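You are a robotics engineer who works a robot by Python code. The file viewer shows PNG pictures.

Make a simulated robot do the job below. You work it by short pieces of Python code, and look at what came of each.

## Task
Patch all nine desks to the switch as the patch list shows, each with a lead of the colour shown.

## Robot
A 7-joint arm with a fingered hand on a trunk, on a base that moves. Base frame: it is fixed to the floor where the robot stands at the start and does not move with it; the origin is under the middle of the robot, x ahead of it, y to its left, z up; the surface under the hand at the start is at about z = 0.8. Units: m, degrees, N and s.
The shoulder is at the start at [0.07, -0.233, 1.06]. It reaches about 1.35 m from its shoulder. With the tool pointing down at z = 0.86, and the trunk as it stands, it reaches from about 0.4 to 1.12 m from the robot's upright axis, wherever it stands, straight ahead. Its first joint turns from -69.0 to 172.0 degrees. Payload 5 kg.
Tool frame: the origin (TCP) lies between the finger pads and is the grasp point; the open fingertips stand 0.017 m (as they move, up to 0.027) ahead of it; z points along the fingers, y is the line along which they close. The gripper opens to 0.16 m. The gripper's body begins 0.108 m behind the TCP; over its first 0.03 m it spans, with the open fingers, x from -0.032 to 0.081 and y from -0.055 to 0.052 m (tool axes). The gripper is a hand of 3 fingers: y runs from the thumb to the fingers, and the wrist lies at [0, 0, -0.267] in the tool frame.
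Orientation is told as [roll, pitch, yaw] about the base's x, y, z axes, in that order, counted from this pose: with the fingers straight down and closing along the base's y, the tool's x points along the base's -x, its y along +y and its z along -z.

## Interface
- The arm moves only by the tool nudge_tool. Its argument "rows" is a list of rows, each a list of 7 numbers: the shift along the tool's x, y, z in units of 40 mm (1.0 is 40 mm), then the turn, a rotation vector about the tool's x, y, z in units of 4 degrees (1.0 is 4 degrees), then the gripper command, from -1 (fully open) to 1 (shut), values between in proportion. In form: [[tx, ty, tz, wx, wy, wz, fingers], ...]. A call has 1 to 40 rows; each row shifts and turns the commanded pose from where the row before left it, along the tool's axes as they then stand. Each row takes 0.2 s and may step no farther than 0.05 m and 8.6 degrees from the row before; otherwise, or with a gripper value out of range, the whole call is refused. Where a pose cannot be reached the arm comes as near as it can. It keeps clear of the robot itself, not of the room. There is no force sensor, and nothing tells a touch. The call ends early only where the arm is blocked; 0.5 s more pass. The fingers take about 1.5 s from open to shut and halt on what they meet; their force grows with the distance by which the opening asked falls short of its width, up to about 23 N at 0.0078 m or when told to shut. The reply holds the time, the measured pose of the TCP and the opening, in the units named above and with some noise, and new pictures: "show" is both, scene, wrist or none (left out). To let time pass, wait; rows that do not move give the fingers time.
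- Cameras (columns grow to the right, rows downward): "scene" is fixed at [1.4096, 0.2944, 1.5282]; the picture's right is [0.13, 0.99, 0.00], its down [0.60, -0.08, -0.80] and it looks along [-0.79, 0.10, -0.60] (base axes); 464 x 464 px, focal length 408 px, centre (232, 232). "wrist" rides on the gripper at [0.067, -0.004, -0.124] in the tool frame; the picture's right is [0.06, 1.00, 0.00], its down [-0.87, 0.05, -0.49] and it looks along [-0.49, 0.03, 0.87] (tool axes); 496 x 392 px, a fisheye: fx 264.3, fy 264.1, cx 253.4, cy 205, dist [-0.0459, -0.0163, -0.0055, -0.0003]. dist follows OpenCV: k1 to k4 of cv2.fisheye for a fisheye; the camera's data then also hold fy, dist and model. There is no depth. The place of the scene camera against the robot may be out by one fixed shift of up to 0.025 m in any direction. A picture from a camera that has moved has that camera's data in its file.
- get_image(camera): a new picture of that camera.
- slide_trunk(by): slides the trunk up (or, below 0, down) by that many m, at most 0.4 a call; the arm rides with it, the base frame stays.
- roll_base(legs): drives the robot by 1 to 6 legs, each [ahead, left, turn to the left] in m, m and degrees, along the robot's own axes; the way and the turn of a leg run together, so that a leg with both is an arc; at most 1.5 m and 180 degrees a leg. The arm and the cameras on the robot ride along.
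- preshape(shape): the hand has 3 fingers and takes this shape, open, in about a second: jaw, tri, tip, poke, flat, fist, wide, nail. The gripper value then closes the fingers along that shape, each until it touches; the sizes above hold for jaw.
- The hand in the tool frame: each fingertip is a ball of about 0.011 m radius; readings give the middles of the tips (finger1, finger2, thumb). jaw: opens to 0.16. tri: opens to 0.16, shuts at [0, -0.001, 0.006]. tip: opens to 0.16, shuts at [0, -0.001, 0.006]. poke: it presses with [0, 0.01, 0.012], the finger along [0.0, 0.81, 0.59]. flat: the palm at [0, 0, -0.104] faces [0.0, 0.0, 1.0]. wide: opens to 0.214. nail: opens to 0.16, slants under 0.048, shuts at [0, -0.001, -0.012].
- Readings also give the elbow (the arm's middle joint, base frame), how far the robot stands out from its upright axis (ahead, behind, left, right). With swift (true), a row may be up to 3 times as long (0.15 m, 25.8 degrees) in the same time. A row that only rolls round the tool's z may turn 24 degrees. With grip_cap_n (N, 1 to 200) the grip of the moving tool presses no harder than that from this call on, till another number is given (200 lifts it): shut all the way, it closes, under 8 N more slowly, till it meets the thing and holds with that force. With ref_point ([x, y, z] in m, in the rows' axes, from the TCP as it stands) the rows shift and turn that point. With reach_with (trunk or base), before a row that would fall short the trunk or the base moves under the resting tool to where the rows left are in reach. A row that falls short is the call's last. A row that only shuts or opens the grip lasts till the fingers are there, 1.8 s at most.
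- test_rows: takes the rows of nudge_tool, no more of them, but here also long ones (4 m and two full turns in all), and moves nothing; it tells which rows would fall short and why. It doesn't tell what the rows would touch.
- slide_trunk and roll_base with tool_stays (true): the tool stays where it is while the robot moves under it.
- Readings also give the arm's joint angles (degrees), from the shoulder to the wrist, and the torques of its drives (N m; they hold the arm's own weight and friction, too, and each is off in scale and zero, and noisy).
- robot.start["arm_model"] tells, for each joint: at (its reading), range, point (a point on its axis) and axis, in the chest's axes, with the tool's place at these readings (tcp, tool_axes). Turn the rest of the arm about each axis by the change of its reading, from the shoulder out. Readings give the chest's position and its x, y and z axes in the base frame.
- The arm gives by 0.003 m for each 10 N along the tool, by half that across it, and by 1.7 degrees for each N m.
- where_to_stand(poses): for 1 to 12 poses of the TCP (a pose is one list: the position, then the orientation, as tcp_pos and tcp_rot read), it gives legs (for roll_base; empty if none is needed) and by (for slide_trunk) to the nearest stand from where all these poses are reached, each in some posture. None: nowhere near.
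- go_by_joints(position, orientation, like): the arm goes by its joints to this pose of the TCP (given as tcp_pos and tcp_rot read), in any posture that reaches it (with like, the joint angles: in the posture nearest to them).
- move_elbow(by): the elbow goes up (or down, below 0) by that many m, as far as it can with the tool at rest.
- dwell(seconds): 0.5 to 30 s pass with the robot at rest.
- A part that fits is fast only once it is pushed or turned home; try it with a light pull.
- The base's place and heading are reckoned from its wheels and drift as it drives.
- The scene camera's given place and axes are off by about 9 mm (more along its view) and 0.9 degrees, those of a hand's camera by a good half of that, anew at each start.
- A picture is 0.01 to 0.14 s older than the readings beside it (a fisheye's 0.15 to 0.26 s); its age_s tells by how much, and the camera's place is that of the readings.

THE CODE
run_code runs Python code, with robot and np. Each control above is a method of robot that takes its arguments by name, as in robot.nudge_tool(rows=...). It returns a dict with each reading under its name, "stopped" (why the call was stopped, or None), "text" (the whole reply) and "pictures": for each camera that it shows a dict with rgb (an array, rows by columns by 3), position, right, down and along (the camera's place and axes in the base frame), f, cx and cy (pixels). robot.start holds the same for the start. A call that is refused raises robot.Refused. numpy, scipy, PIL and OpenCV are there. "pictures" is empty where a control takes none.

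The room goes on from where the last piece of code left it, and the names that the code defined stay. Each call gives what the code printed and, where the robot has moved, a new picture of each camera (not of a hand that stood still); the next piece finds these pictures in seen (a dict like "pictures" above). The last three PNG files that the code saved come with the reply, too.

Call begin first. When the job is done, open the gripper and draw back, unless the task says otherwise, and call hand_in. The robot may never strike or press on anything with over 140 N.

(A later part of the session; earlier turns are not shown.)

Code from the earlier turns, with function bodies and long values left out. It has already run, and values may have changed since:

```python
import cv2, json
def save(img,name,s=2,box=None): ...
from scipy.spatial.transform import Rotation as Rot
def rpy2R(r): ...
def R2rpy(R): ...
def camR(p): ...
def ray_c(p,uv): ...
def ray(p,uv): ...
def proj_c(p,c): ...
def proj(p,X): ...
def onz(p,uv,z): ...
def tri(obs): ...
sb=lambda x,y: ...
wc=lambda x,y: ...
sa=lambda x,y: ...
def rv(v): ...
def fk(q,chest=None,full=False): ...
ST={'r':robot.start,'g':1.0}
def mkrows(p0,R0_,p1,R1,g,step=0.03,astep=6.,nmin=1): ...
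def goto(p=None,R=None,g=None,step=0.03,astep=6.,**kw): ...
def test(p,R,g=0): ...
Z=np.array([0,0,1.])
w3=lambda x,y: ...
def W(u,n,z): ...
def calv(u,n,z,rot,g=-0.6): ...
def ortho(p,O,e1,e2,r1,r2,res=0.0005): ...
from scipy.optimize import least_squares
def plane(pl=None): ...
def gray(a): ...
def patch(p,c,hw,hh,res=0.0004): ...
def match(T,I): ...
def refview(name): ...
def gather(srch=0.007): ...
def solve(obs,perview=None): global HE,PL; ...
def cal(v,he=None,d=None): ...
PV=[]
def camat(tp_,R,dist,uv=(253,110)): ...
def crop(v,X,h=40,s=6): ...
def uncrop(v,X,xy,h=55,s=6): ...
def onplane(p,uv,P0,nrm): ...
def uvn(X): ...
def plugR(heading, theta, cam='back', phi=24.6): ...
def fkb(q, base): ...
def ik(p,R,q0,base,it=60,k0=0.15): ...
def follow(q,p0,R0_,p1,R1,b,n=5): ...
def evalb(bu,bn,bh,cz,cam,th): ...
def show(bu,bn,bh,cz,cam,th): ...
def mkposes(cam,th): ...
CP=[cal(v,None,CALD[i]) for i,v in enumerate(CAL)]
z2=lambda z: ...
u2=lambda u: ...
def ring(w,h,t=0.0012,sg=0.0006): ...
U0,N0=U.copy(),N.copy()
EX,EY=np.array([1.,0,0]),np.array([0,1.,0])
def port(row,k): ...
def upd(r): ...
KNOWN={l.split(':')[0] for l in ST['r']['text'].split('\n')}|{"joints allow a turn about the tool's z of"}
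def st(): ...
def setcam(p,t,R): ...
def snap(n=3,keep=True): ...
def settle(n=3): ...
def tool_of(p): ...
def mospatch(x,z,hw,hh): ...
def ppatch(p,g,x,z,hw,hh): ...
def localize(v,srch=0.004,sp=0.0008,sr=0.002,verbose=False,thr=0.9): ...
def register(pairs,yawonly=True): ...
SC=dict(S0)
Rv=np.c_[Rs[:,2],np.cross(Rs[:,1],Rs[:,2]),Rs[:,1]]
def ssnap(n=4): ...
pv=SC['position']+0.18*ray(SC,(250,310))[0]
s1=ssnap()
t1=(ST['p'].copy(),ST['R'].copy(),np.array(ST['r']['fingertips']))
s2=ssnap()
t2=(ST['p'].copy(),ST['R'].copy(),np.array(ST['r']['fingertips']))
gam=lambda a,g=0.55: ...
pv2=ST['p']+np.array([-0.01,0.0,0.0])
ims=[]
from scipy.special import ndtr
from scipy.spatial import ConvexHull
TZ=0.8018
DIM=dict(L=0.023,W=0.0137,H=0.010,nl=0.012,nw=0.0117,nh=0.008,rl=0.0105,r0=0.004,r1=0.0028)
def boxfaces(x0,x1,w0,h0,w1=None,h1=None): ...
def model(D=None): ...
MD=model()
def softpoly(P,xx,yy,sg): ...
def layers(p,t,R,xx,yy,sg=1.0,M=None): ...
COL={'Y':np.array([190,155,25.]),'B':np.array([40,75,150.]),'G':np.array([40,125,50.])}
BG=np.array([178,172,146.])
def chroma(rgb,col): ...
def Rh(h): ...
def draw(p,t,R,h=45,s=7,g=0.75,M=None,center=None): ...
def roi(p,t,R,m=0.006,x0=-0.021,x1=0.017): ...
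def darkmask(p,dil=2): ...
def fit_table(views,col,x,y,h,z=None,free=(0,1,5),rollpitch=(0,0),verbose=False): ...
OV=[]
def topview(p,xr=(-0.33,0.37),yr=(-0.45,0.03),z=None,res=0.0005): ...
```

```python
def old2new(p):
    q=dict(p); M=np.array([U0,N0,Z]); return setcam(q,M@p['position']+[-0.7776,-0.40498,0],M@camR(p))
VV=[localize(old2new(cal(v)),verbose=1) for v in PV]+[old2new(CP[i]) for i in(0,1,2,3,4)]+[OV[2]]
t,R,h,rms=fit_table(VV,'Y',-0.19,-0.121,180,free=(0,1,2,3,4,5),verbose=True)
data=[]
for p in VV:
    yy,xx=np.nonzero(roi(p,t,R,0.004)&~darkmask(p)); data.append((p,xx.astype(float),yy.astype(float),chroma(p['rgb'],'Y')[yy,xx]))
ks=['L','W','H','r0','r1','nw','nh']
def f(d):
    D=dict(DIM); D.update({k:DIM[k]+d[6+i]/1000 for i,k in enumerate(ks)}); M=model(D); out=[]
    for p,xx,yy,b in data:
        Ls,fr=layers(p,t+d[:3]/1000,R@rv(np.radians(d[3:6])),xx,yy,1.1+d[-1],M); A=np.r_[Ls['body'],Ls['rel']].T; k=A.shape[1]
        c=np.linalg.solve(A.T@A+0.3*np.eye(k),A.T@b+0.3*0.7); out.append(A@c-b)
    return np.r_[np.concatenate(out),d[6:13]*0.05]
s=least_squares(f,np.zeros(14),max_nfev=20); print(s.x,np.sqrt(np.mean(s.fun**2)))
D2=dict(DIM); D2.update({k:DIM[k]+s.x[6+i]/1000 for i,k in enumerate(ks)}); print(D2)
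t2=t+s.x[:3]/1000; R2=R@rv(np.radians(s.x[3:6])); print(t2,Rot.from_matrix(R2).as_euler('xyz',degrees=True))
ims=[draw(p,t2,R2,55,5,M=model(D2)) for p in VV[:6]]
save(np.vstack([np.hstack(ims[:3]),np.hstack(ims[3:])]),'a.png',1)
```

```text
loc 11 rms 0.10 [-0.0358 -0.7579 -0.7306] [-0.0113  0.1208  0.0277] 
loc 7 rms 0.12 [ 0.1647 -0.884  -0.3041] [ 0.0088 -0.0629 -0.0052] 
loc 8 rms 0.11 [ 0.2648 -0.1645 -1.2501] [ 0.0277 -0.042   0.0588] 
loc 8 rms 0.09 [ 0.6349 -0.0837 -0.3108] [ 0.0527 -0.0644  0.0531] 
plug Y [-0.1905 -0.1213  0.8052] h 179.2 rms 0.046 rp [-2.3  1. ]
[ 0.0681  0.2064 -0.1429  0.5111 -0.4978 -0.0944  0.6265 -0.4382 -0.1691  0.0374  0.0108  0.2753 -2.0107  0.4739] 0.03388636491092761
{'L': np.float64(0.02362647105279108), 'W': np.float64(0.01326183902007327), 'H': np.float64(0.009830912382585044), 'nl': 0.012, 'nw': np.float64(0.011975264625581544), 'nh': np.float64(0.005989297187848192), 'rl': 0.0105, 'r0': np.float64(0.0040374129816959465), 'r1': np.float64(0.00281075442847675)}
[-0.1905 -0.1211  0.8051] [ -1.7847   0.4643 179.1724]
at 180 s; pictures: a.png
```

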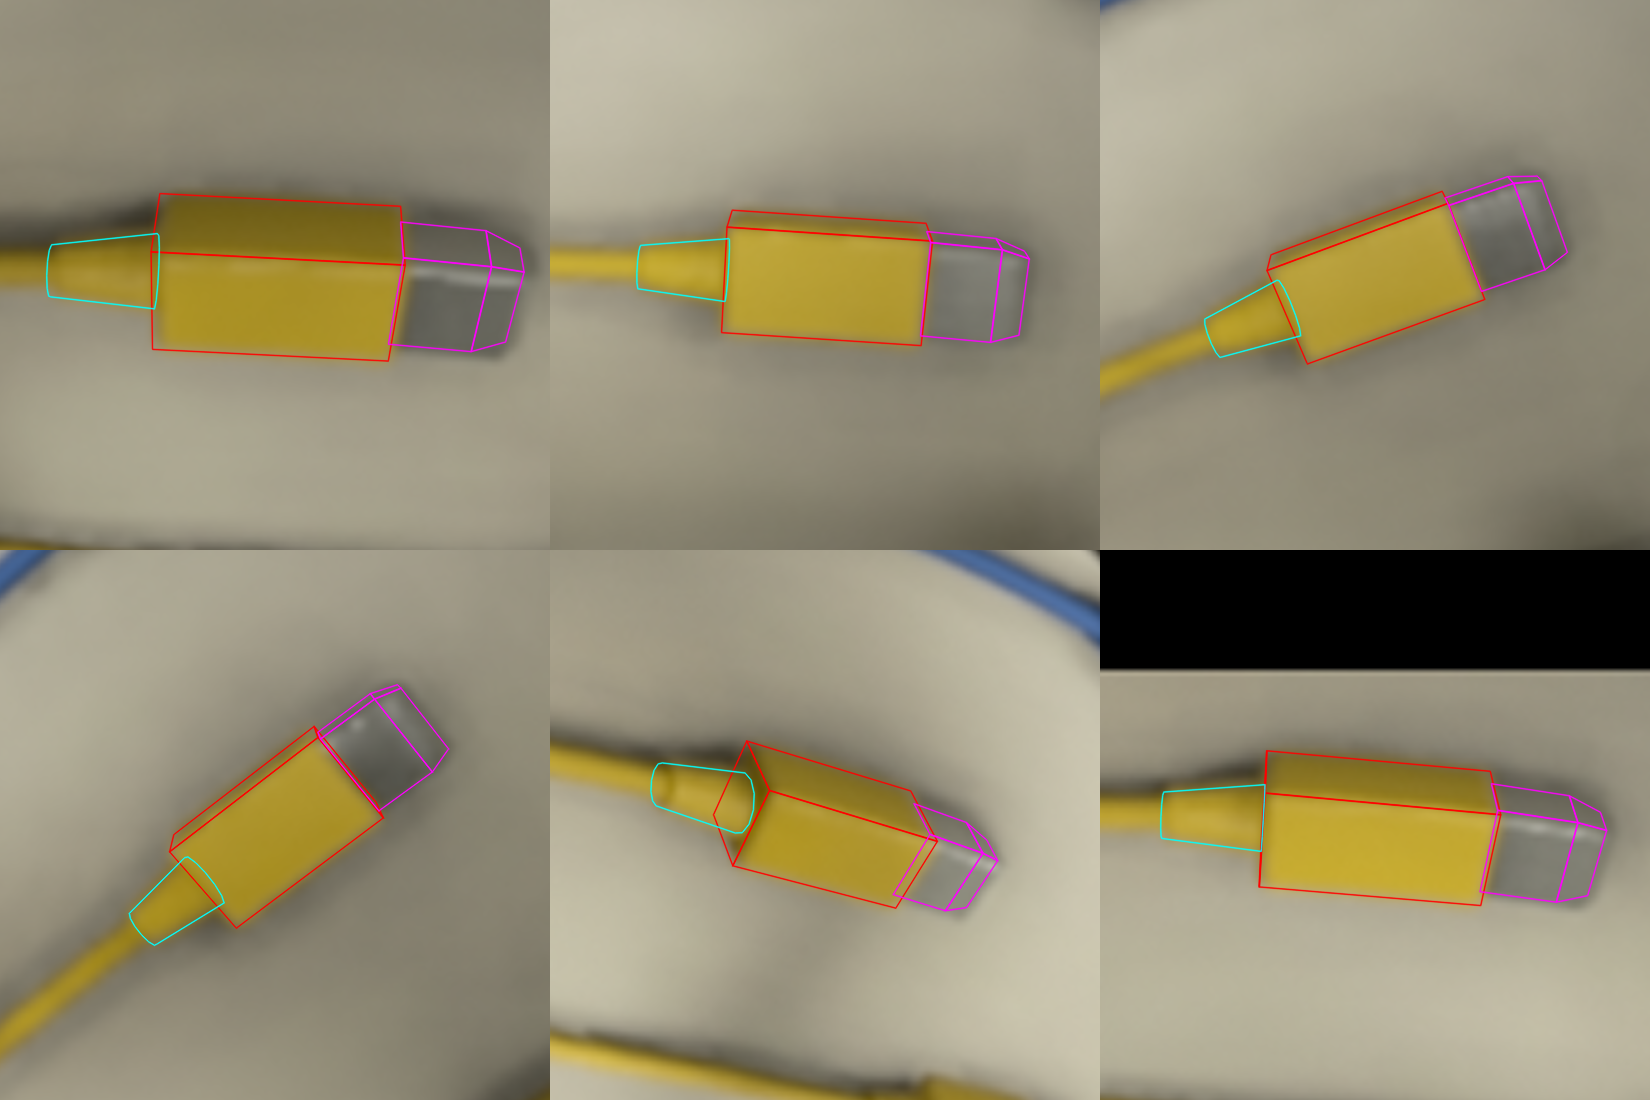

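```python
TZ=0.8002; DIM.update(L=0.0235,W=0.0134,H=0.0098,nh=0.008,nw=0.0117); MD=model()
import inspect
def rel(dp=(0,0,0),dr=(0,0,0),n=1,g=None,hold=0,ref=None,**kw):
    # shift (m) and turn (deg) given in the panel frame, about ref (tool frame)
    if g is not None: ST['g']=g
    R=ST['R'].copy(); w=R.T@np.radians(dr); rows=[]
    for i in range(n):
        rows.append([float(x) for x in list(R.T@np.array(dp)/n/0.04)+list(np.degrees(w)/n/4)+[ST['g']]]); R=R@rv(w/n)
    rows+=[[0,0,0,0,0,0,ST['g']]]*hold
    if ref is not None: kw['ref_point']=[float(x) for x in ref]
    return upd(robot.nudge_tool(rows=rows,**kw))
def vis(n=2):
    p=localize(settle(n)); return tool_of(p)+(p,)
goto([0,-0.07,0.88],plugR(90,32),g=0.0); p0,R0v,_=vis(); print(p0,ST['p']); st()
for ax,nm in((EX,'x'),(Z,'z'),(-EX,'-x'),(-Z,'-z')):
    out=[]
    for i in range(8):
        rel(ax*0.0003); p1,R1,_=vis(1); out.append((p1-p0)*1000)
    print(nm); print(np.round(np.array(out).T,1))
```

```text
[-0.0008 -0.072   0.8786] [-0.0011 -0.0726  0.8787]
t 182.4 pos [-0.0011 -0.0726  0.8787] rot [-14.4 -28.9 118. ] gap 0.0795 q [  92   34 -122   91  -27   -2  -20] elb [-0.02 -0.63  1.41]
x
[[-0.1  0.3  1.3  1.3  2.2  2.2  2.7  3.1]
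 [ 0.1  0.3  0.9  0.9  2.1  1.5  1.8  2.1]
 [ 0.1  0.5  0.4  0.4  0.8  0.3  0.8  0.1]]
z
[[3.7 3.7 3.7 3.7 4.2 3.2 3.8 4.3]
 [2.3 2.4 2.3 1.7 2.  1.2 1.5 1.8]
 [1.6 1.6 1.6 2.1 2.5 2.3 2.8 3.2]]
-x
[[4.3 3.9 3.  3.  2.2 1.3 0.9 1.3]
 [1.2 1.9 1.7 1.7 1.5 1.3 1.5 1.8]
 [3.6 4.  3.4 3.4 2.8 3.2 4.2 3.6]]
-z
[[1.3 1.8 1.1 1.1 1.  0.2 0.6 0.7]
 [1.8 2.1 1.2 1.3 1.2 1.1 1.3 1.4]
 [3.5 2.9 1.8 1.8 1.8 1.2 0.7 0.7]]
at 212 s; pictures: scene, wrist
```

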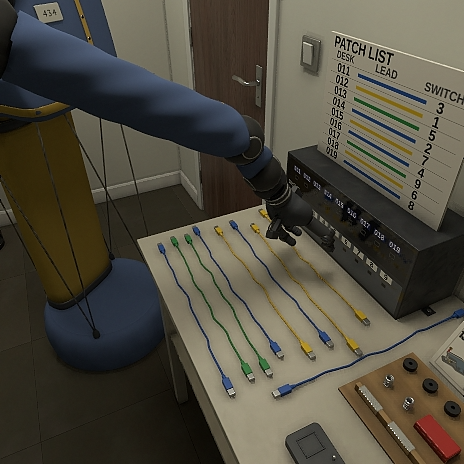

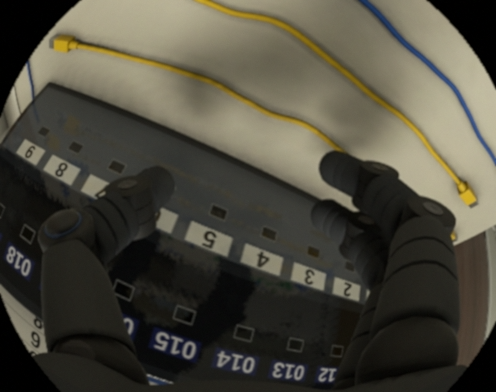

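```python
CMD={'p':np.array([0,-0.07,0.88])+np.array([-0.0001,-0.0006,-0.0005]),'R':ST['R'].copy()}
def send(rows,**kw):
    while rows:
        ch=[[float(x) for x in r] for r in rows[:40]]; rows=rows[40:]
        r=upd(robot.nudge_tool(rows=ch,**kw))
        for w in ch: CMD['p']=CMD['p']+CMD['R']@np.array(w[:3])*0.04; CMD['R']=CMD['R']@rv(np.radians(np.array(w[3:6])*4))
        short=any(l.split(':')[0] not in KNOWN for l in r['text'].split('\n'))
        if r['stopped'] or (short and np.linalg.norm(CMD['p']-ST['p'])>0.004) or np.linalg.norm(CMD['p']-ST['p'])>0.02:
            print('RESYNC',(ST['p']-CMD['p'])*1000); CMD['p']=ST['p'].copy(); CMD['R']=ST['R'].copy(); ST['bad']=True; return r
    ST['bad']=False
    return r
def path(wps,g=None,**kw):
    # wps: list of (p,R,step,astep)
    if g is not None: ST['g']=g
    p,R=CMD['p'],CMD['R']; rows=[]
    for w in wps:
        p1=p if w[0] is None else np.array(w[0],float); R1=R if w[1] is None else np.array(w[1],float)
        if R1.shape==(3,): R1=rpy2R(R1)
        rows+=mkrows(p,R,p1,R1,ST['g'],w[2] if len(w)>2 else 0.025,w[3] if len(w)>3 else 5.); p,R=p1,R1
    return send(rows,**kw)
def goto(p=None,R=None,g=None,step=0.025,astep=5.,**kw): return path([(p,R,step,astep)],g,**kw)
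def grip(g,**kw): ST['g']=g; return send([[0,0,0,0,0,0,g]],**kw)
def err(p=None,R=None):
    p=ST['p'] if p is None else p; R=ST['R'] if R is None else R
    return np.round(np.r_[(p-CMD['p'])*1000,np.degrees(Rot.from_matrix(R@CMD['R'].T).as_rotvec())],2)
def dither(n=8,a=0.0002):
    send([[0,0,(-1)**i*a/0.04,0,0,0,ST['g']] for i in range(n)])
for tgt in ([-0.1,-0.07,0.95],[0.1,-0.07,0.88],[0,-0.07,0.94]):
    goto(tgt,plugR(90,32)); a=vis(1); print('after move',err(*a[:2]))
    send([[0,0,0,0,0,0,ST['g']]]*8); a=vis(1); print(' zeros   ',err(*a[:2]))
    dither(); a=vis(1); print(' dither  ',err(*a[:2]))
    dither(); a=vis(1); print(' dither  ',err(*a[:2]))
    goto(CMD['p']+0.01*EY,step=0.001); a=vis(1); print(' slow fwd',err(*a[:2]))
```

```text
after move [-0.16 -0.97 -1.07  0.21  0.15  0.05]
 zeros    [-0.61 -1.3  -1.62  0.04 -0.22  0.06]
 dither   [-0.16 -0.95 -0.9   0.01 -0.22  0.06]
 dither   [ 0.46 -0.65 -0.33  0.02 -0.23  0.05]
 slow fwd [-0.52 -0.37 -0.14  0.04 -0.2   0.07]
after move [-0.22 -1.07  0.17  0.05 -0.21  0.09]
 zeros    [-0.34 -1.02  0.22  0.05 -0.22  0.09]
 dither   [ 0.76 -1.42  1.3   0.02 -0.23  0.09]
 dither   [ 1.02  0.45  0.84  0.05 -0.22  0.12]
 slow fwd [ 0.92  0.56  1.17  0.02 -0.24  0.05]
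after move [ 1.35  1.21 -0.8   0.07 -0.2   0.03]
 zeros    [ 1.2   1.16 -0.58  0.08 -0.2   0.05]
 dither   [-0.13 -0.51  0.    0.08 -0.21  0.04]
 dither   [ 0.34  0.09 -0.77  0.11 -0.21  0.02]
 slow fwd [-0.98  0.12 -0.5   0.1  -0.22  0.02]
at 249 s; pictures: scene, wrist
```

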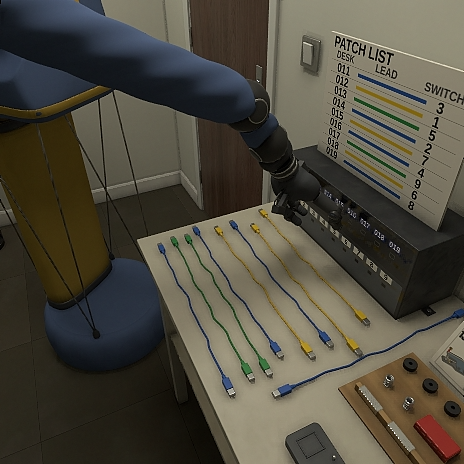

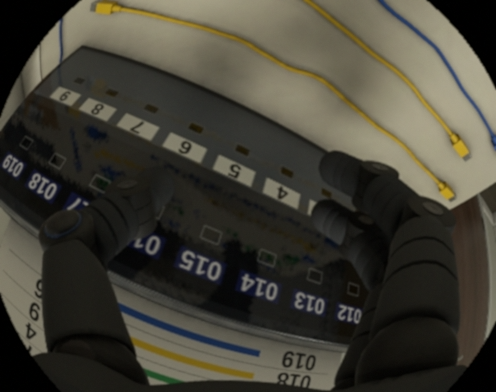

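```python
CMD['R']=rv(np.radians([0.06,-0.21,0.05]))@CMD['R']
PINCH={'nail':np.array([-0.0075,-0.0006,-0.0124]),'jaw':np.array([-0.0075,-0.0006,0.005])}
def grasp_pose(t,h,th,shape,back=0.003,hz=0.0145,phi=25):
    R=plugR(h,th,'back',phi); c=np.array([t[0],t[1],TZ+hz])-back*Rh(h)[:,0]; return c-R@PINCH[shape],R
goto([-0.1,-0.16,0.92],plugR(120,30)); upd(robot.preshape(shape='nail')); grip(0.66)
pg,Rg=grasp_pose([-0.1905,-0.1211],179.2,30,'nail')
goto(pg+0.05*Z,Rg); goto(pg+0.02*Z,Rg,step=0.01); v=settle(); st(); print(v['tips'])
t,R,h,rms=fit_table([v],'Y',-0.1905,-0.1211,179.2,verbose=True)
save(draw(v,t,R,70,6),'a.png',1)
```

```text
t 258.9 pos [-0.1883 -0.1183  0.821 ] rot [ -13.8  -27.  -152.6] gap 0.0291 q [  91   18 -128   81  -44   35  -98] elb [-0.06 -0.48  1.41]
[[ 0.0152  0.0247 -0.0123]
 [-0.0152  0.0242 -0.011 ]
 [-0.0011 -0.0256 -0.0129]]
plug Y [-0.1905 -0.1207  0.8051] h 178.0 rms 0.073 rp [0. 0.]
at 259 s; pictures: scene, wrist, a.png
```

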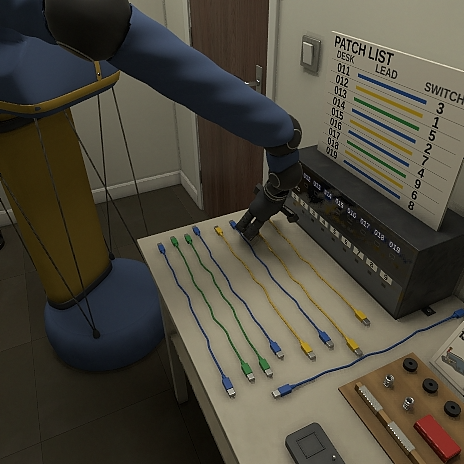

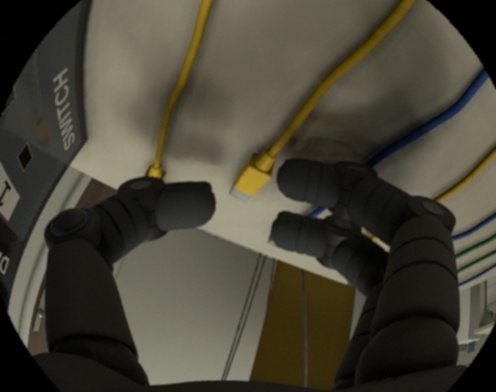

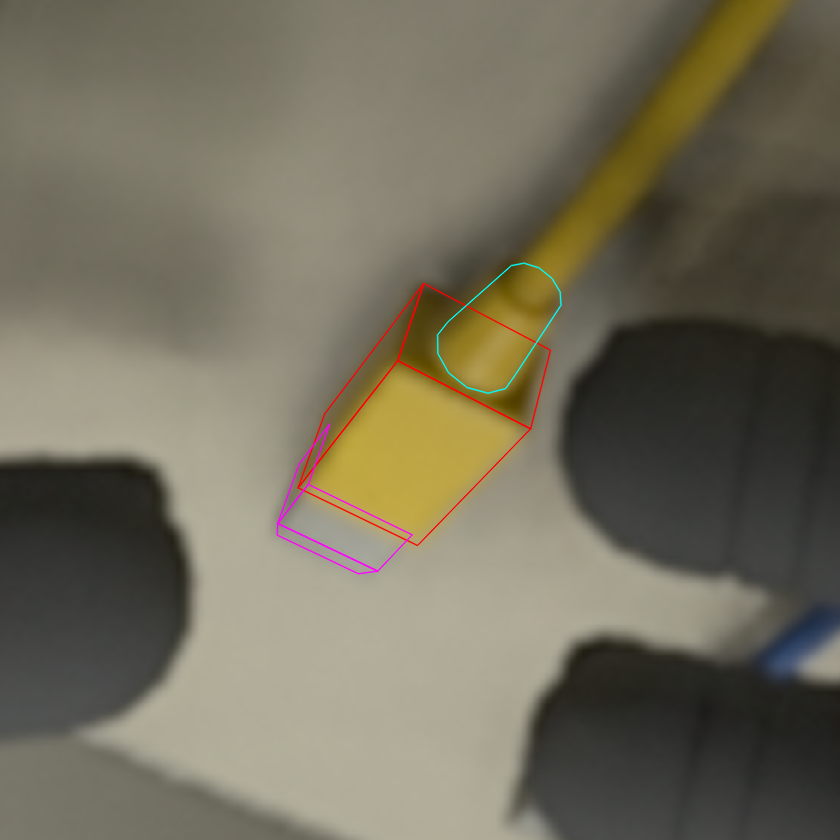

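```python
grip(0.70)
goto(pg+0.005*Z,Rg,step=0.004)
def rd(): 
    r=ST['r']; print('cmdz %.1f'%((CMD['p'][2]-pg[2])*1000),'err',err(),'tips',np.round(np.array(r['fingertips'])*1000,1).tolist(),'tau',r['joint torques'])
for i in range(5):
    goto(CMD['p']-0.0015*Z,step=0.0008); upd(robot.dwell(seconds=0.5)); rd()
v=snap(); save(draw(v,t,R,70,6),'a.png',1)
```

```text
cmdz 3.5 err [ 0.63  0.23  6.66 -0.16 -0.69 -0.39] tips [[15.0, 20.8, -11.5], [-15.6, 21.9, -12.0], [0.7, -24.0, -12.5]] tau [47.53, 0.85, 7.1, -3.91, 0.72, -2.08, -0.35]
cmdz 2.0 err [ 0.57  0.35  8.16 -0.27 -0.87 -0.3 ] tips [[15.0, 20.8, -11.5], [-15.6, 21.9, -12.0], [0.7, -24.0, -12.5]] tau [44.53, 1.1, 5.59, -3.65, 0.3, -2.13, -0.37]
cmdz 0.5 err [-0.5   0.93  8.96 -0.22 -0.95 -0.2 ] tips [[14.8, 22.4, -11.0], [-15.6, 21.9, -12.0], [0.7, -24.0, -12.5]] tau [43.15, 2.42, 3.86, -3.65, -0.01, -2.51, -0.35]
cmdz -1.0 err [-0.44  1.12 10.36 -0.5  -1.21 -0.32] tips [[14.8, 22.4, -11.0], [-15.6, 21.9, -12.0], [0.7, -24.0, -12.5]] tau [41.26, 3.61, 1.82, -5.42, 0.15, -3.91, -0.44]
cmdz -2.5 err [-0.21  1.15 11.96 -0.69 -1.42 -0.19] tips [[14.8, 22.4, -11.0], [-15.6, 21.9, -12.0], [0.7, -24.0, -12.5]] tau [39.19, 3.46, 0.92, -6.49, 0.29, -4.52, -0.52]
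at 267 s; pictures: scene, wrist, a.png
```

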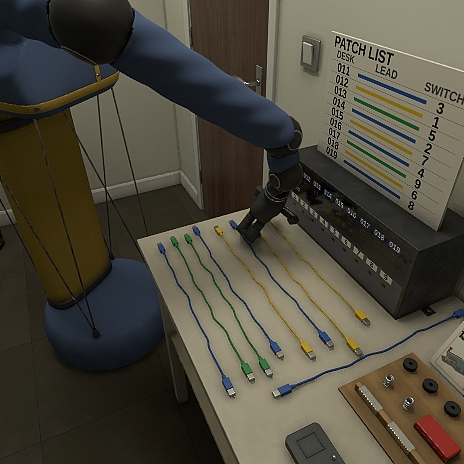

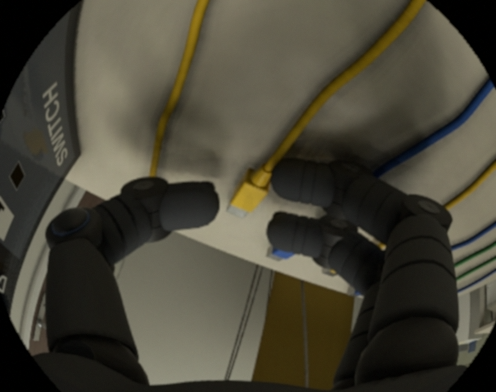

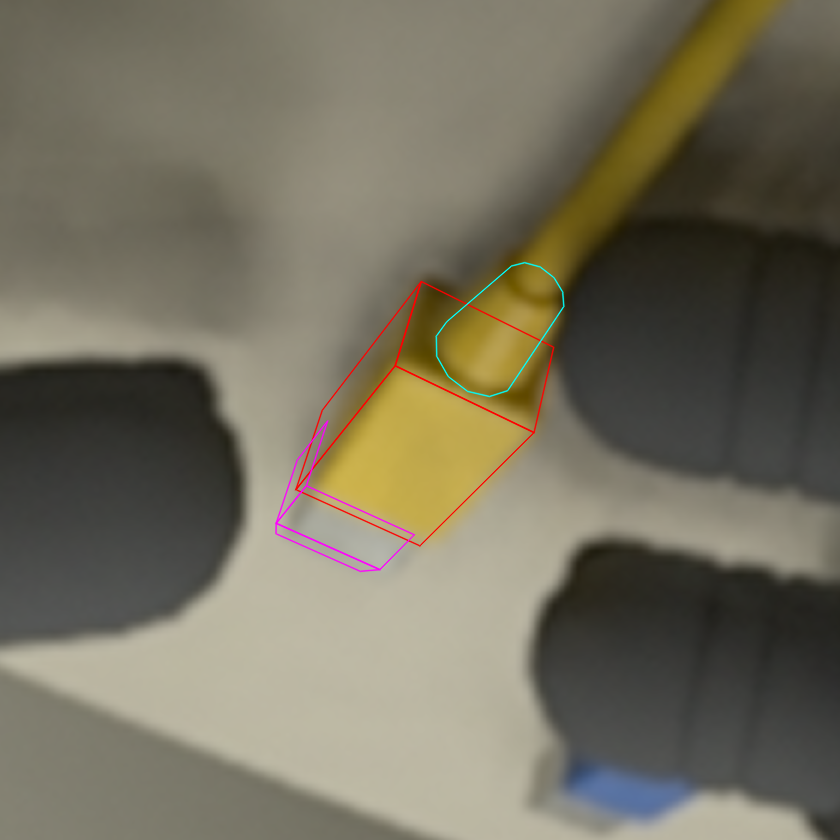

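```python
goto(pg+0.05*Z,Rg,step=0.01); upd(robot.preshape(shape='jaw')); grip(0.70)
pg,Rg=grasp_pose([-0.1905,-0.1209],179,40,'jaw')
goto(pg+0.04*Z,Rg); goto(pg+0.015*Z,Rg,step=0.008); v=settle(); st()
t,R,h,rms=fit_table([v],'Y',-0.1905,-0.1211,179.2,verbose=True)
goto(pg+0.006*Z,Rg,step=0.003); upd(robot.dwell(seconds=0.5)); rd()
for i in range(8):
    goto(CMD['p']-0.0015*Z,step=0.0008); upd(robot.dwell(seconds=0.5)); rd()
    if err()[2]>2.5: break
v=snap(); save(draw(v,t,R,70,6),'a.png',1)
```

```text
t 276.5 pos [-0.1786 -0.1198  0.8302] rot [ -19.5  -35.7 -149.6] gap 0.0243 q [  89   18 -128   74  -45   48 -104] elb [-0.06 -0.48  1.38]
plug Y [-0.1906 -0.1207  0.8051] h 179.7 rms 0.097 rp [0. 0.]
cmdz 6.0 err [ 1.45 -2.23  9.7  -0.57 -0.02 -0.08] tips [[15.8, 18.8, 4.6], [-15.6, 21.2, 6.4], [-0.5, -24.4, 3.8]] tau [44.18, -0.78, 6.14, -6.2, 1.85, -4.41, -0.5]
cmdz 4.5 err [ 1.4  -0.21 10.7  -0.42 -0.28 -0.08] tips [[15.2, 21.5, 5.4], [-15.6, 21.2, 6.4], [-0.5, -24.4, 3.8]] tau [39.46, 0.56, 2.53, -5.59, 1.3, -4.93, -0.46]
at 280 s; pictures: scene, wrist, a.png
```

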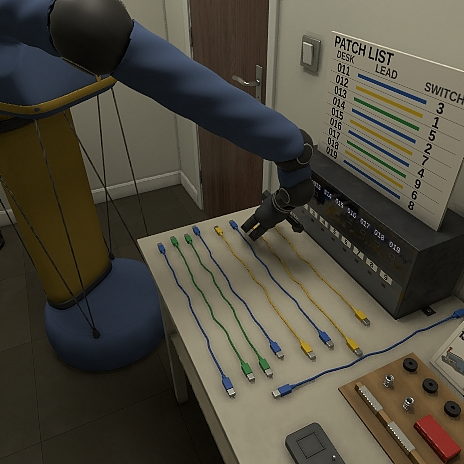

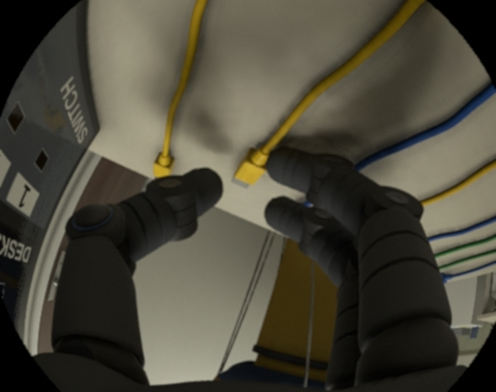

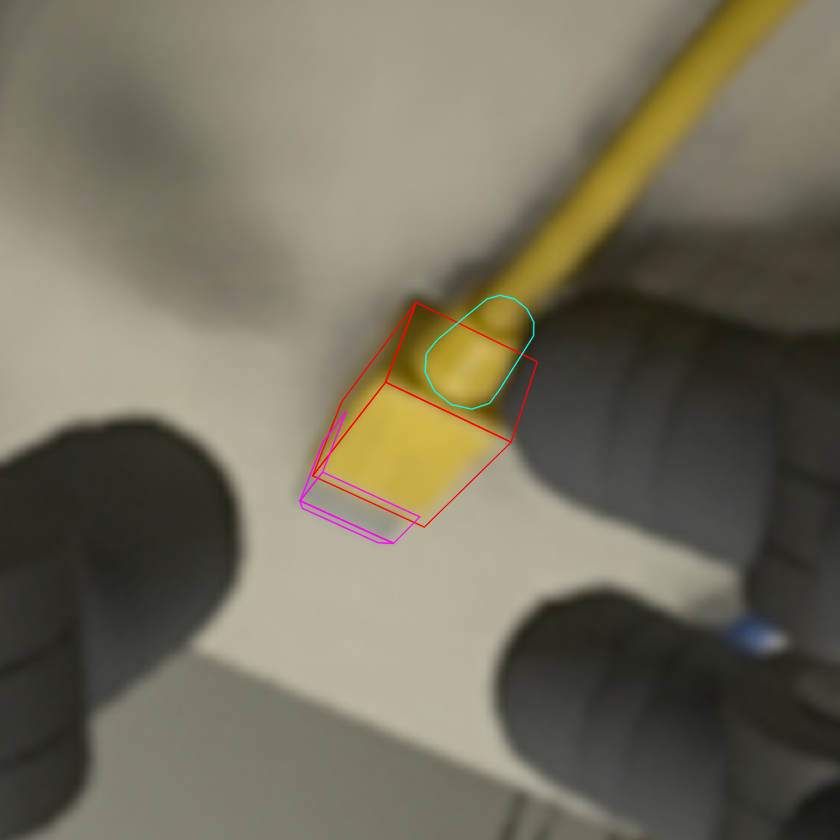

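```python
goto(CMD['p']+0.05*Z,step=0.01)
def gpose(t,h,th=2,s=-0.0095,phi=0,z=0.8187,lat=0.0):
    R=plugR(h,th,'back',phi); c=np.array([t[0],t[1],z])+s*Rh(h)[:,0]+lat*Rh(h)[:,1]
    return c-R@np.array([0,-0.0007,0.0055])+0.0055*R[2,2]*Z,R
pg,Rg=gpose([-0.1905,-0.1209],179)
goto(pg+0.05*Z,Rg,g=0.68); goto(pg+0.02*Z,Rg,step=0.008); v=settle(); st()
t,R,h,rms=fit_table([v],'Y',-0.1905,-0.1211,179.2,verbose=True); im1=draw(v,t,R,70,6)
pg,Rg=gpose(t,h)
goto(pg+0.005*Z,Rg,step=0.003); upd(robot.dwell(seconds=0.5)); rd()
for i in range(8):
    if err()[2]>2.0: break
    goto(CMD['p']-0.0015*Z,step=0.0008); upd(robot.dwell(seconds=0.5)); rd()
v=snap(); save(np.hstack([im1,draw(v,t,R,70,6)]),'a.png',1)
```

```text
t 285.5 pos [-0.1797 -0.1225  0.839 ] rot [  0.   -2.2 179. ] gap 0.0261 q [  95   17 -125   95  -55    3  -64] elb [-0.07 -0.47  1.44]
plug Y [-0.1891 -0.1201  0.8051] h 179.6 rms 0.047 rp [0. 0.]
cmdz 5.0 err [ 0.16 -1.14 -0.1   0.1   0.4  -0.16] tips [[15.4, 23.4, 6.5], [-14.5, 22.0, 6.2], [-0.4, -24.7, 3.8]] tau [55.17, 0.2, 14.77, -0.36, 0.19, 0.31, -0.1]
cmdz 3.5 err [ 0.48 -1.14  1.6   0.1   0.4  -0.16] tips [[15.4, 23.4, 6.5], [-14.5, 22.0, 6.2], [-0.4, -24.7, 3.8]] tau [55.19, 0.96, 15.05, -0.01, 0.18, 0.33, -0.1]
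cmdz 2.0 err [ 0.13 -0.91  0.2   0.1   0.4  -0.16] tips [[15.4, 23.4, 6.5], [-14.5, 22.0, 6.2], [-0.4, -24.7, 3.8]] tau [55.4, 0.47, 14.83, -0.59, 0.22, 0.36, -0.14]
cmdz 0.5 err [-0.6  -0.88  1.3   0.1   0.4  -0.16] tips [[15.4, 23.4, 6.5], [-14.5, 22.0, 6.2], [-0.4, -24.7, 3.8]] tau [55.05, 0.92, 15.05, -0.44, 0.28, 0.32, -0.09]
cmdz -1.0 err [-1.87 -1.5   1.6   0.    0.3  -0.16] tips [[15.4, 23.4, 6.5], [-14.5, 22.0, 6.2], [-0.4, -24.7, 3.8]] tau [54.63, -0.06, 14.59, -0.99, 0.27, 0.3, -0.11]
cmdz -2.5 err [-0.47 -1.13  1.2  -0.1   0.2  -0.16] tips [[15.3, 23.2, 5.6], [-14.5, 22.0, 6.2], [-0.4, -24.7, 3.8]] tau [52.02, -0.31, 14.62, -0.57, 0.82, 0.2, -0.12]
cmdz -4.0 err [-0.64 -1.6   2.5  -0.3   0.   -0.05] tips [[15.3, 23.2, 5.6], [-14.5, 22.0, 6.2], [-0.4, -24.7, 3.8]] tau [49.84, -1.23, 13.02, 0.58, 1.11, 0.53, -0.14]
at 294 s; pictures: scene, wrist, a.png
```

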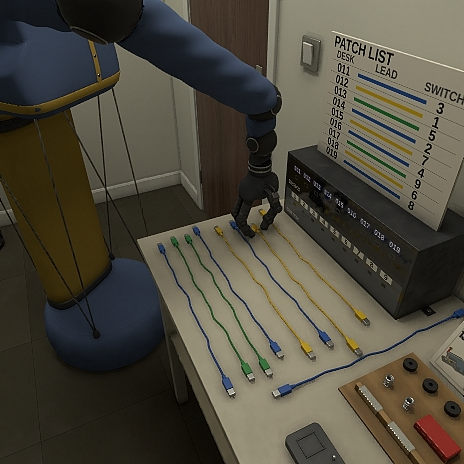

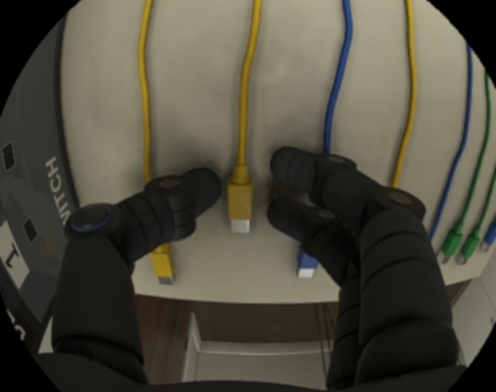

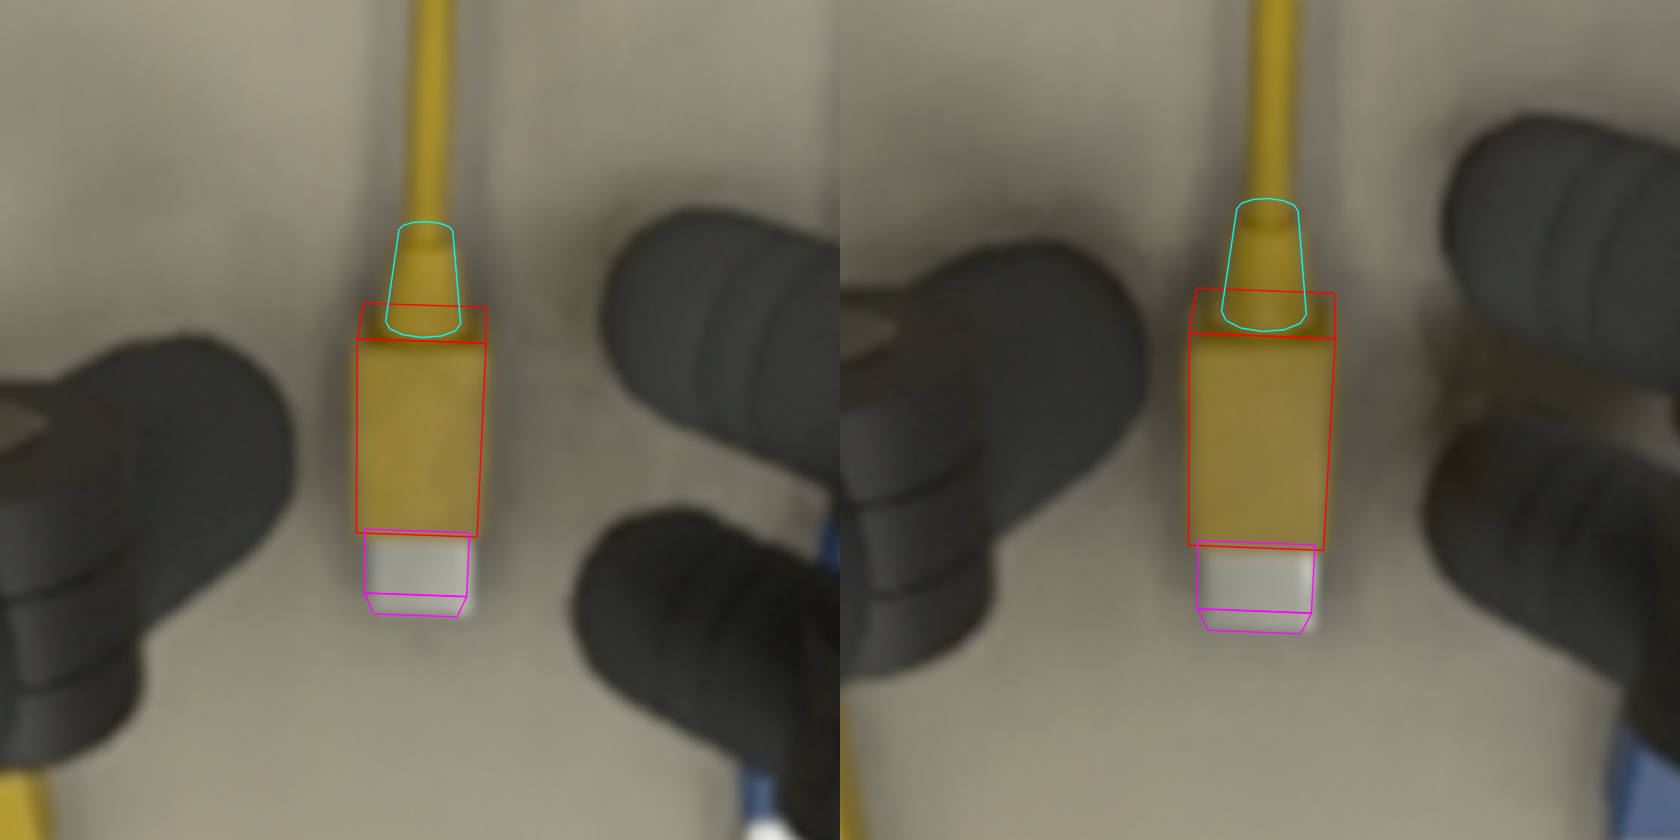

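```python
goto(CMD['p']+0.0015*Z,step=0.001)
ims=[]
for cap in (4,10,23):
    grip(1,grip_cap_n=cap); v=settle(); rd(); print(v['gap']); ims.append(draw(v,t,None,60,5))
save(np.hstack(ims),'a.png',1)
```

```text
cmdz -2.5 err [-1.2  -1.41  2.6   0.2   0.2  -0.17] tips [[15.0, 10.4, 5.6], [-15.7, 15.1, 6.1], [0.7, -18.8, 5.4]] tau [51.81, 0.3, 12.53, -0.58, 0.66, 0.19, -0.04]
0.0078
cmdz -2.5 err [-2.08 -0.58  1.2   0.1   0.2  -0.16] tips [[15.4, 9.2, 5.4], [-15.8, 13.8, 5.6], [-1.0, -17.0, 3.9]] tau [51.62, 0.67, 13.1, -0.1, 0.45, 0.36, -0.1]
0.008
cmdz -2.5 err [-1.96 -0.83  1.5  -0.1   0.3  -0.16] tips [[15.4, 9.2, 5.4], [-15.8, 13.8, 5.6], [-0.1, -15.4, 3.8]] tau [51.1, -0.4, 13.62, -0.04, 0.63, 0.34, -0.07]
0.0078
at 299 s; pictures: scene, wrist, a.png
```

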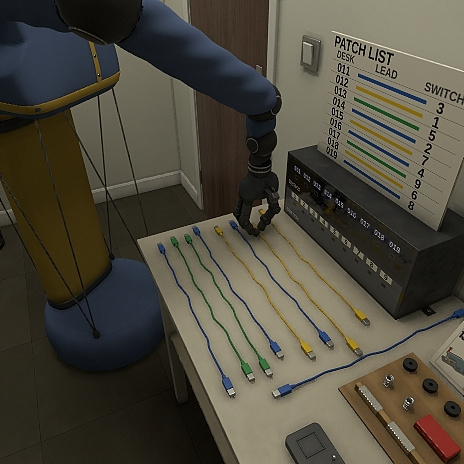

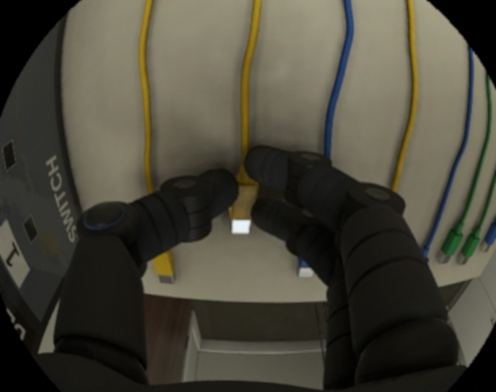

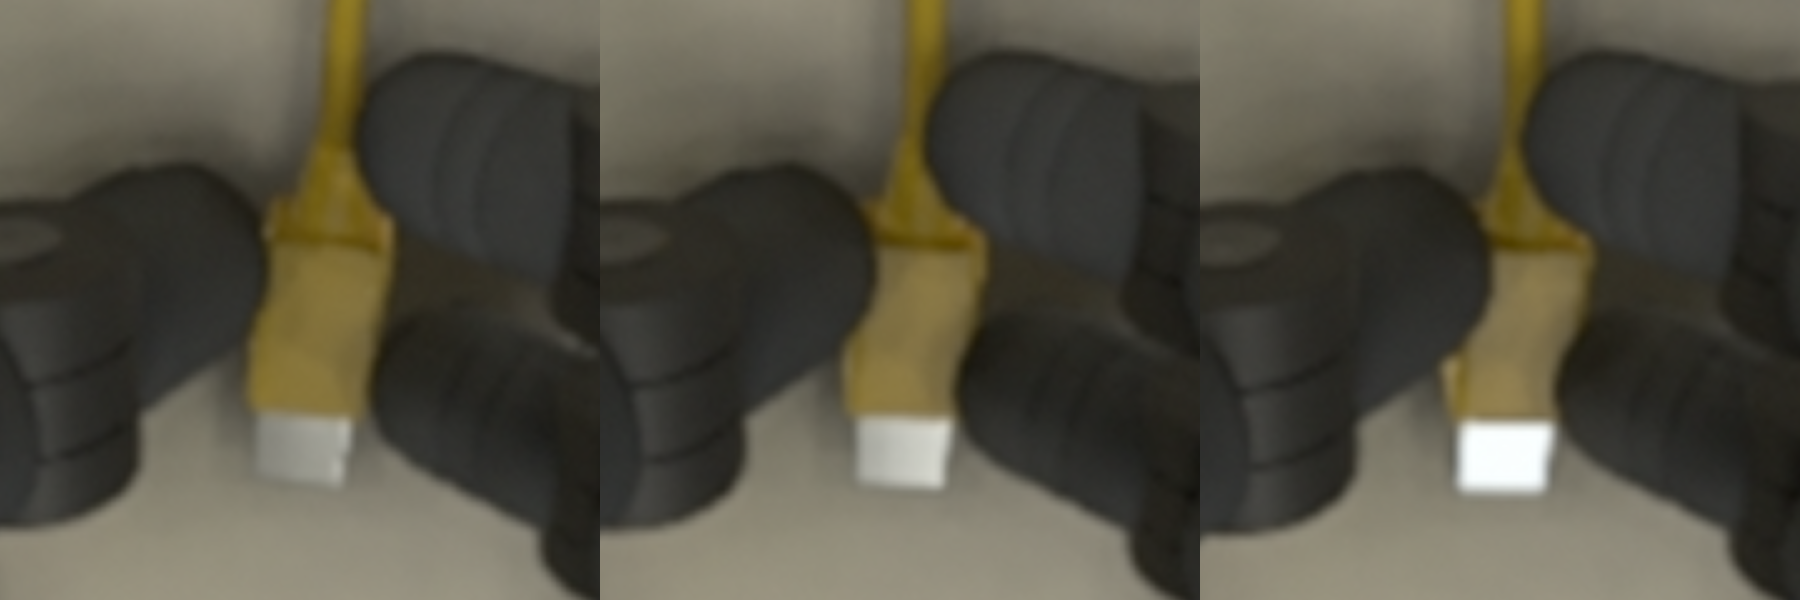

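```python
v0=v; tin=(t-tool_of(v0)[0])@tool_of(v0)[1]; Rin=tool_of(v0)[1].T@R
ims=[]
for dz in (0.01,0.05):
    goto(pg+dz*Z,step=0.005); v=settle(); rd(); tp,tR=tool_of(v); ims.append(draw(v,tp+tR@tin,None,50,6))
upd(robot.dwell(seconds=10)); v=settle(6); rd(); tp,tR=tool_of(v); ims.append(draw(v,tp+tR@tin,tR@Rin,50,6))
save(np.hstack(ims),'a.png',1); print(tin)
s=ssnap(); save(draw(s,tp,None,40,10),'b.png',1)
```

```text
cmdz 10.0 err [ 0.19 -1.04  1.   -0.1   0.3  -0.16] tips [[15.4, 1.7, 2.8], [-15.1, 7.2, 4.2], [0.1, -7.8, 1.6]] tau [54.8, 0.84, 15.13, -0.29, 0.21, 0.36, -0.11]
cmdz 50.0 err [-1.01 -0.84  1.4  -0.1   0.3  -0.16] tips [[15.4, 1.7, 2.8], [-15.1, 7.2, 4.2], [0.1, -7.8, 1.6]] tau [54.72, 0.25, 15.37, -1.11, 0.2, 0.32, -0.09]
cmdz 50.0 err [-1.01 -0.84  1.4  -0.1   0.3  -0.16] tips [[15.4, 1.7, 2.8], [-15.1, 7.2, 4.2], [0.1, -7.8, 1.6]] tau [55.0, 0.8, 15.37, -0.75, 0.21, 0.37, -0.21]
[-0.0071 -0.0026  0.013 ]
at 317 s; pictures: scene, wrist, a.png, b.png
```

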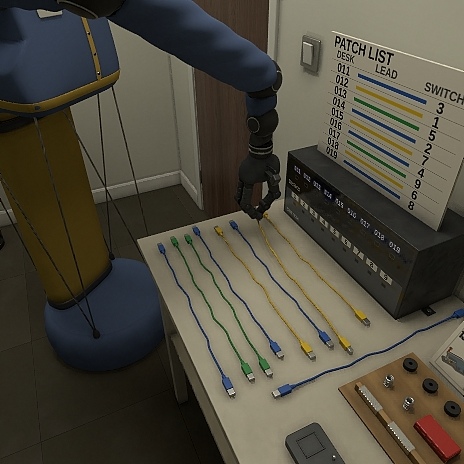

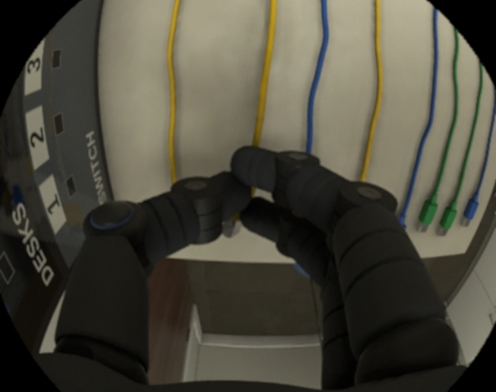

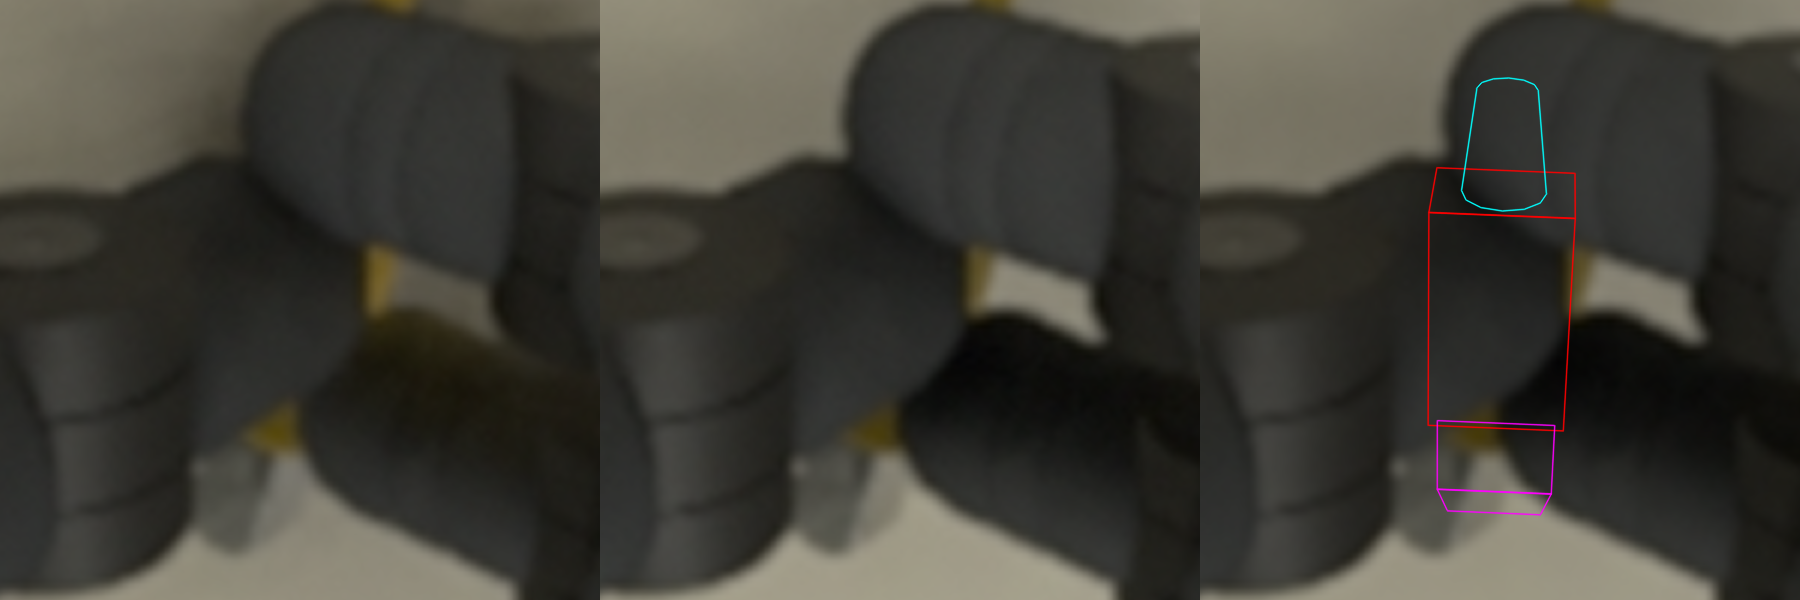

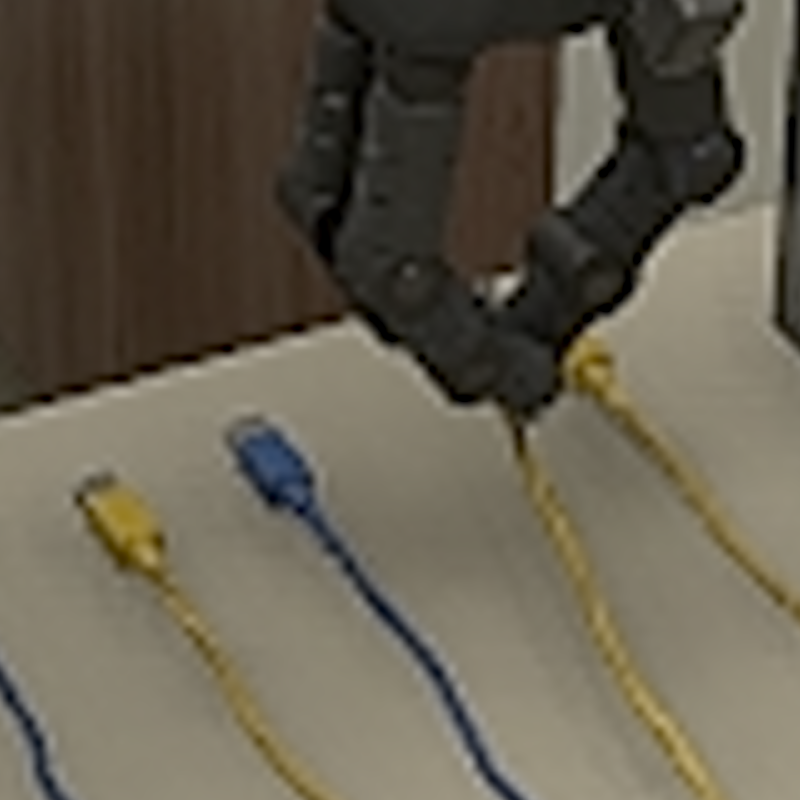

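```python
goto(pg+0.005*Z,step=0.005); grip(0.9); grip(0.8); grip(0.68); goto(pg+0.02*Z,step=0.005); v=settle()
t,R,h,rms=fit_table([v],'Y',-0.189,-0.121,179,verbose=True); save(draw(v,t,R,70,6),'a.png',1)
```

```text
plug Y [-0.197  -0.133   0.8051] h 170.4 rms 0.043 rp [0. 0.]
at 324 s; pictures: scene, wrist, a.png
```

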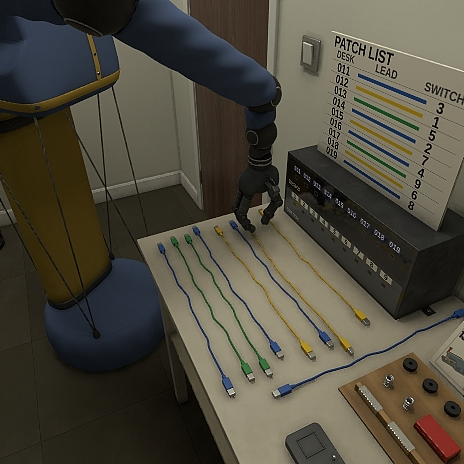

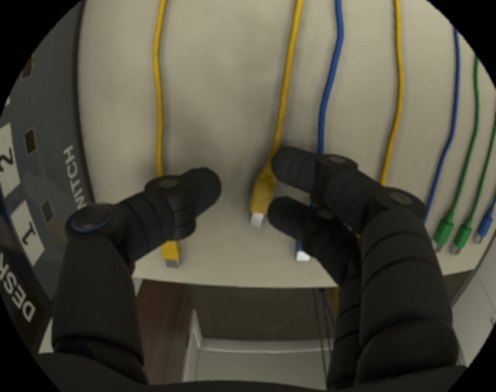

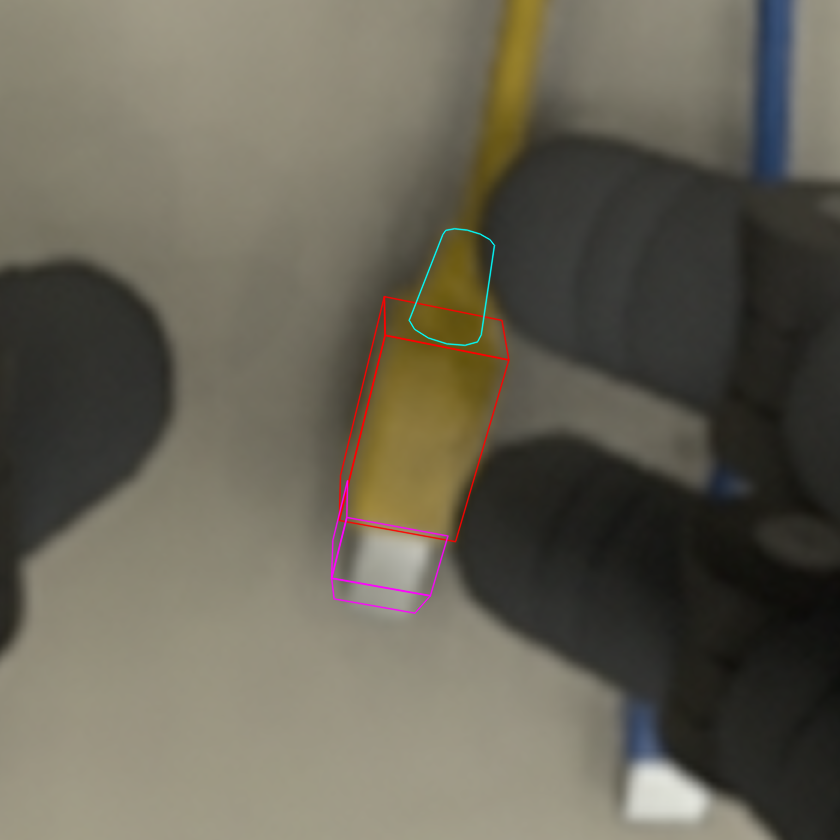

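```python
goto(pg+0.03*Z+[0,-0.012,0],g=0.5); upd(robot.dwell(seconds=2)); v=settle()
for rp in((0,0),(90,0)):
    t,R,h,rms=fit_table([v],'Y',-0.197,-0.133,170,z=TZ+(0.0049 if rp[0]==0 else 0.0067),rollpitch=rp,verbose=True); save(draw(v,t,R,50,6),'a%d.png'%rp[0],1)
```

```text
plug Y [-0.1966 -0.1335  0.8051] h 168.2 rms 0.044 rp [0. 0.]
plug Y [-0.1952 -0.1343  0.8069] h 170.0 rms 0.071 rp [ 90.  -11.4]
at 327 s; pictures: scene, wrist, a0.png, a90.png
```

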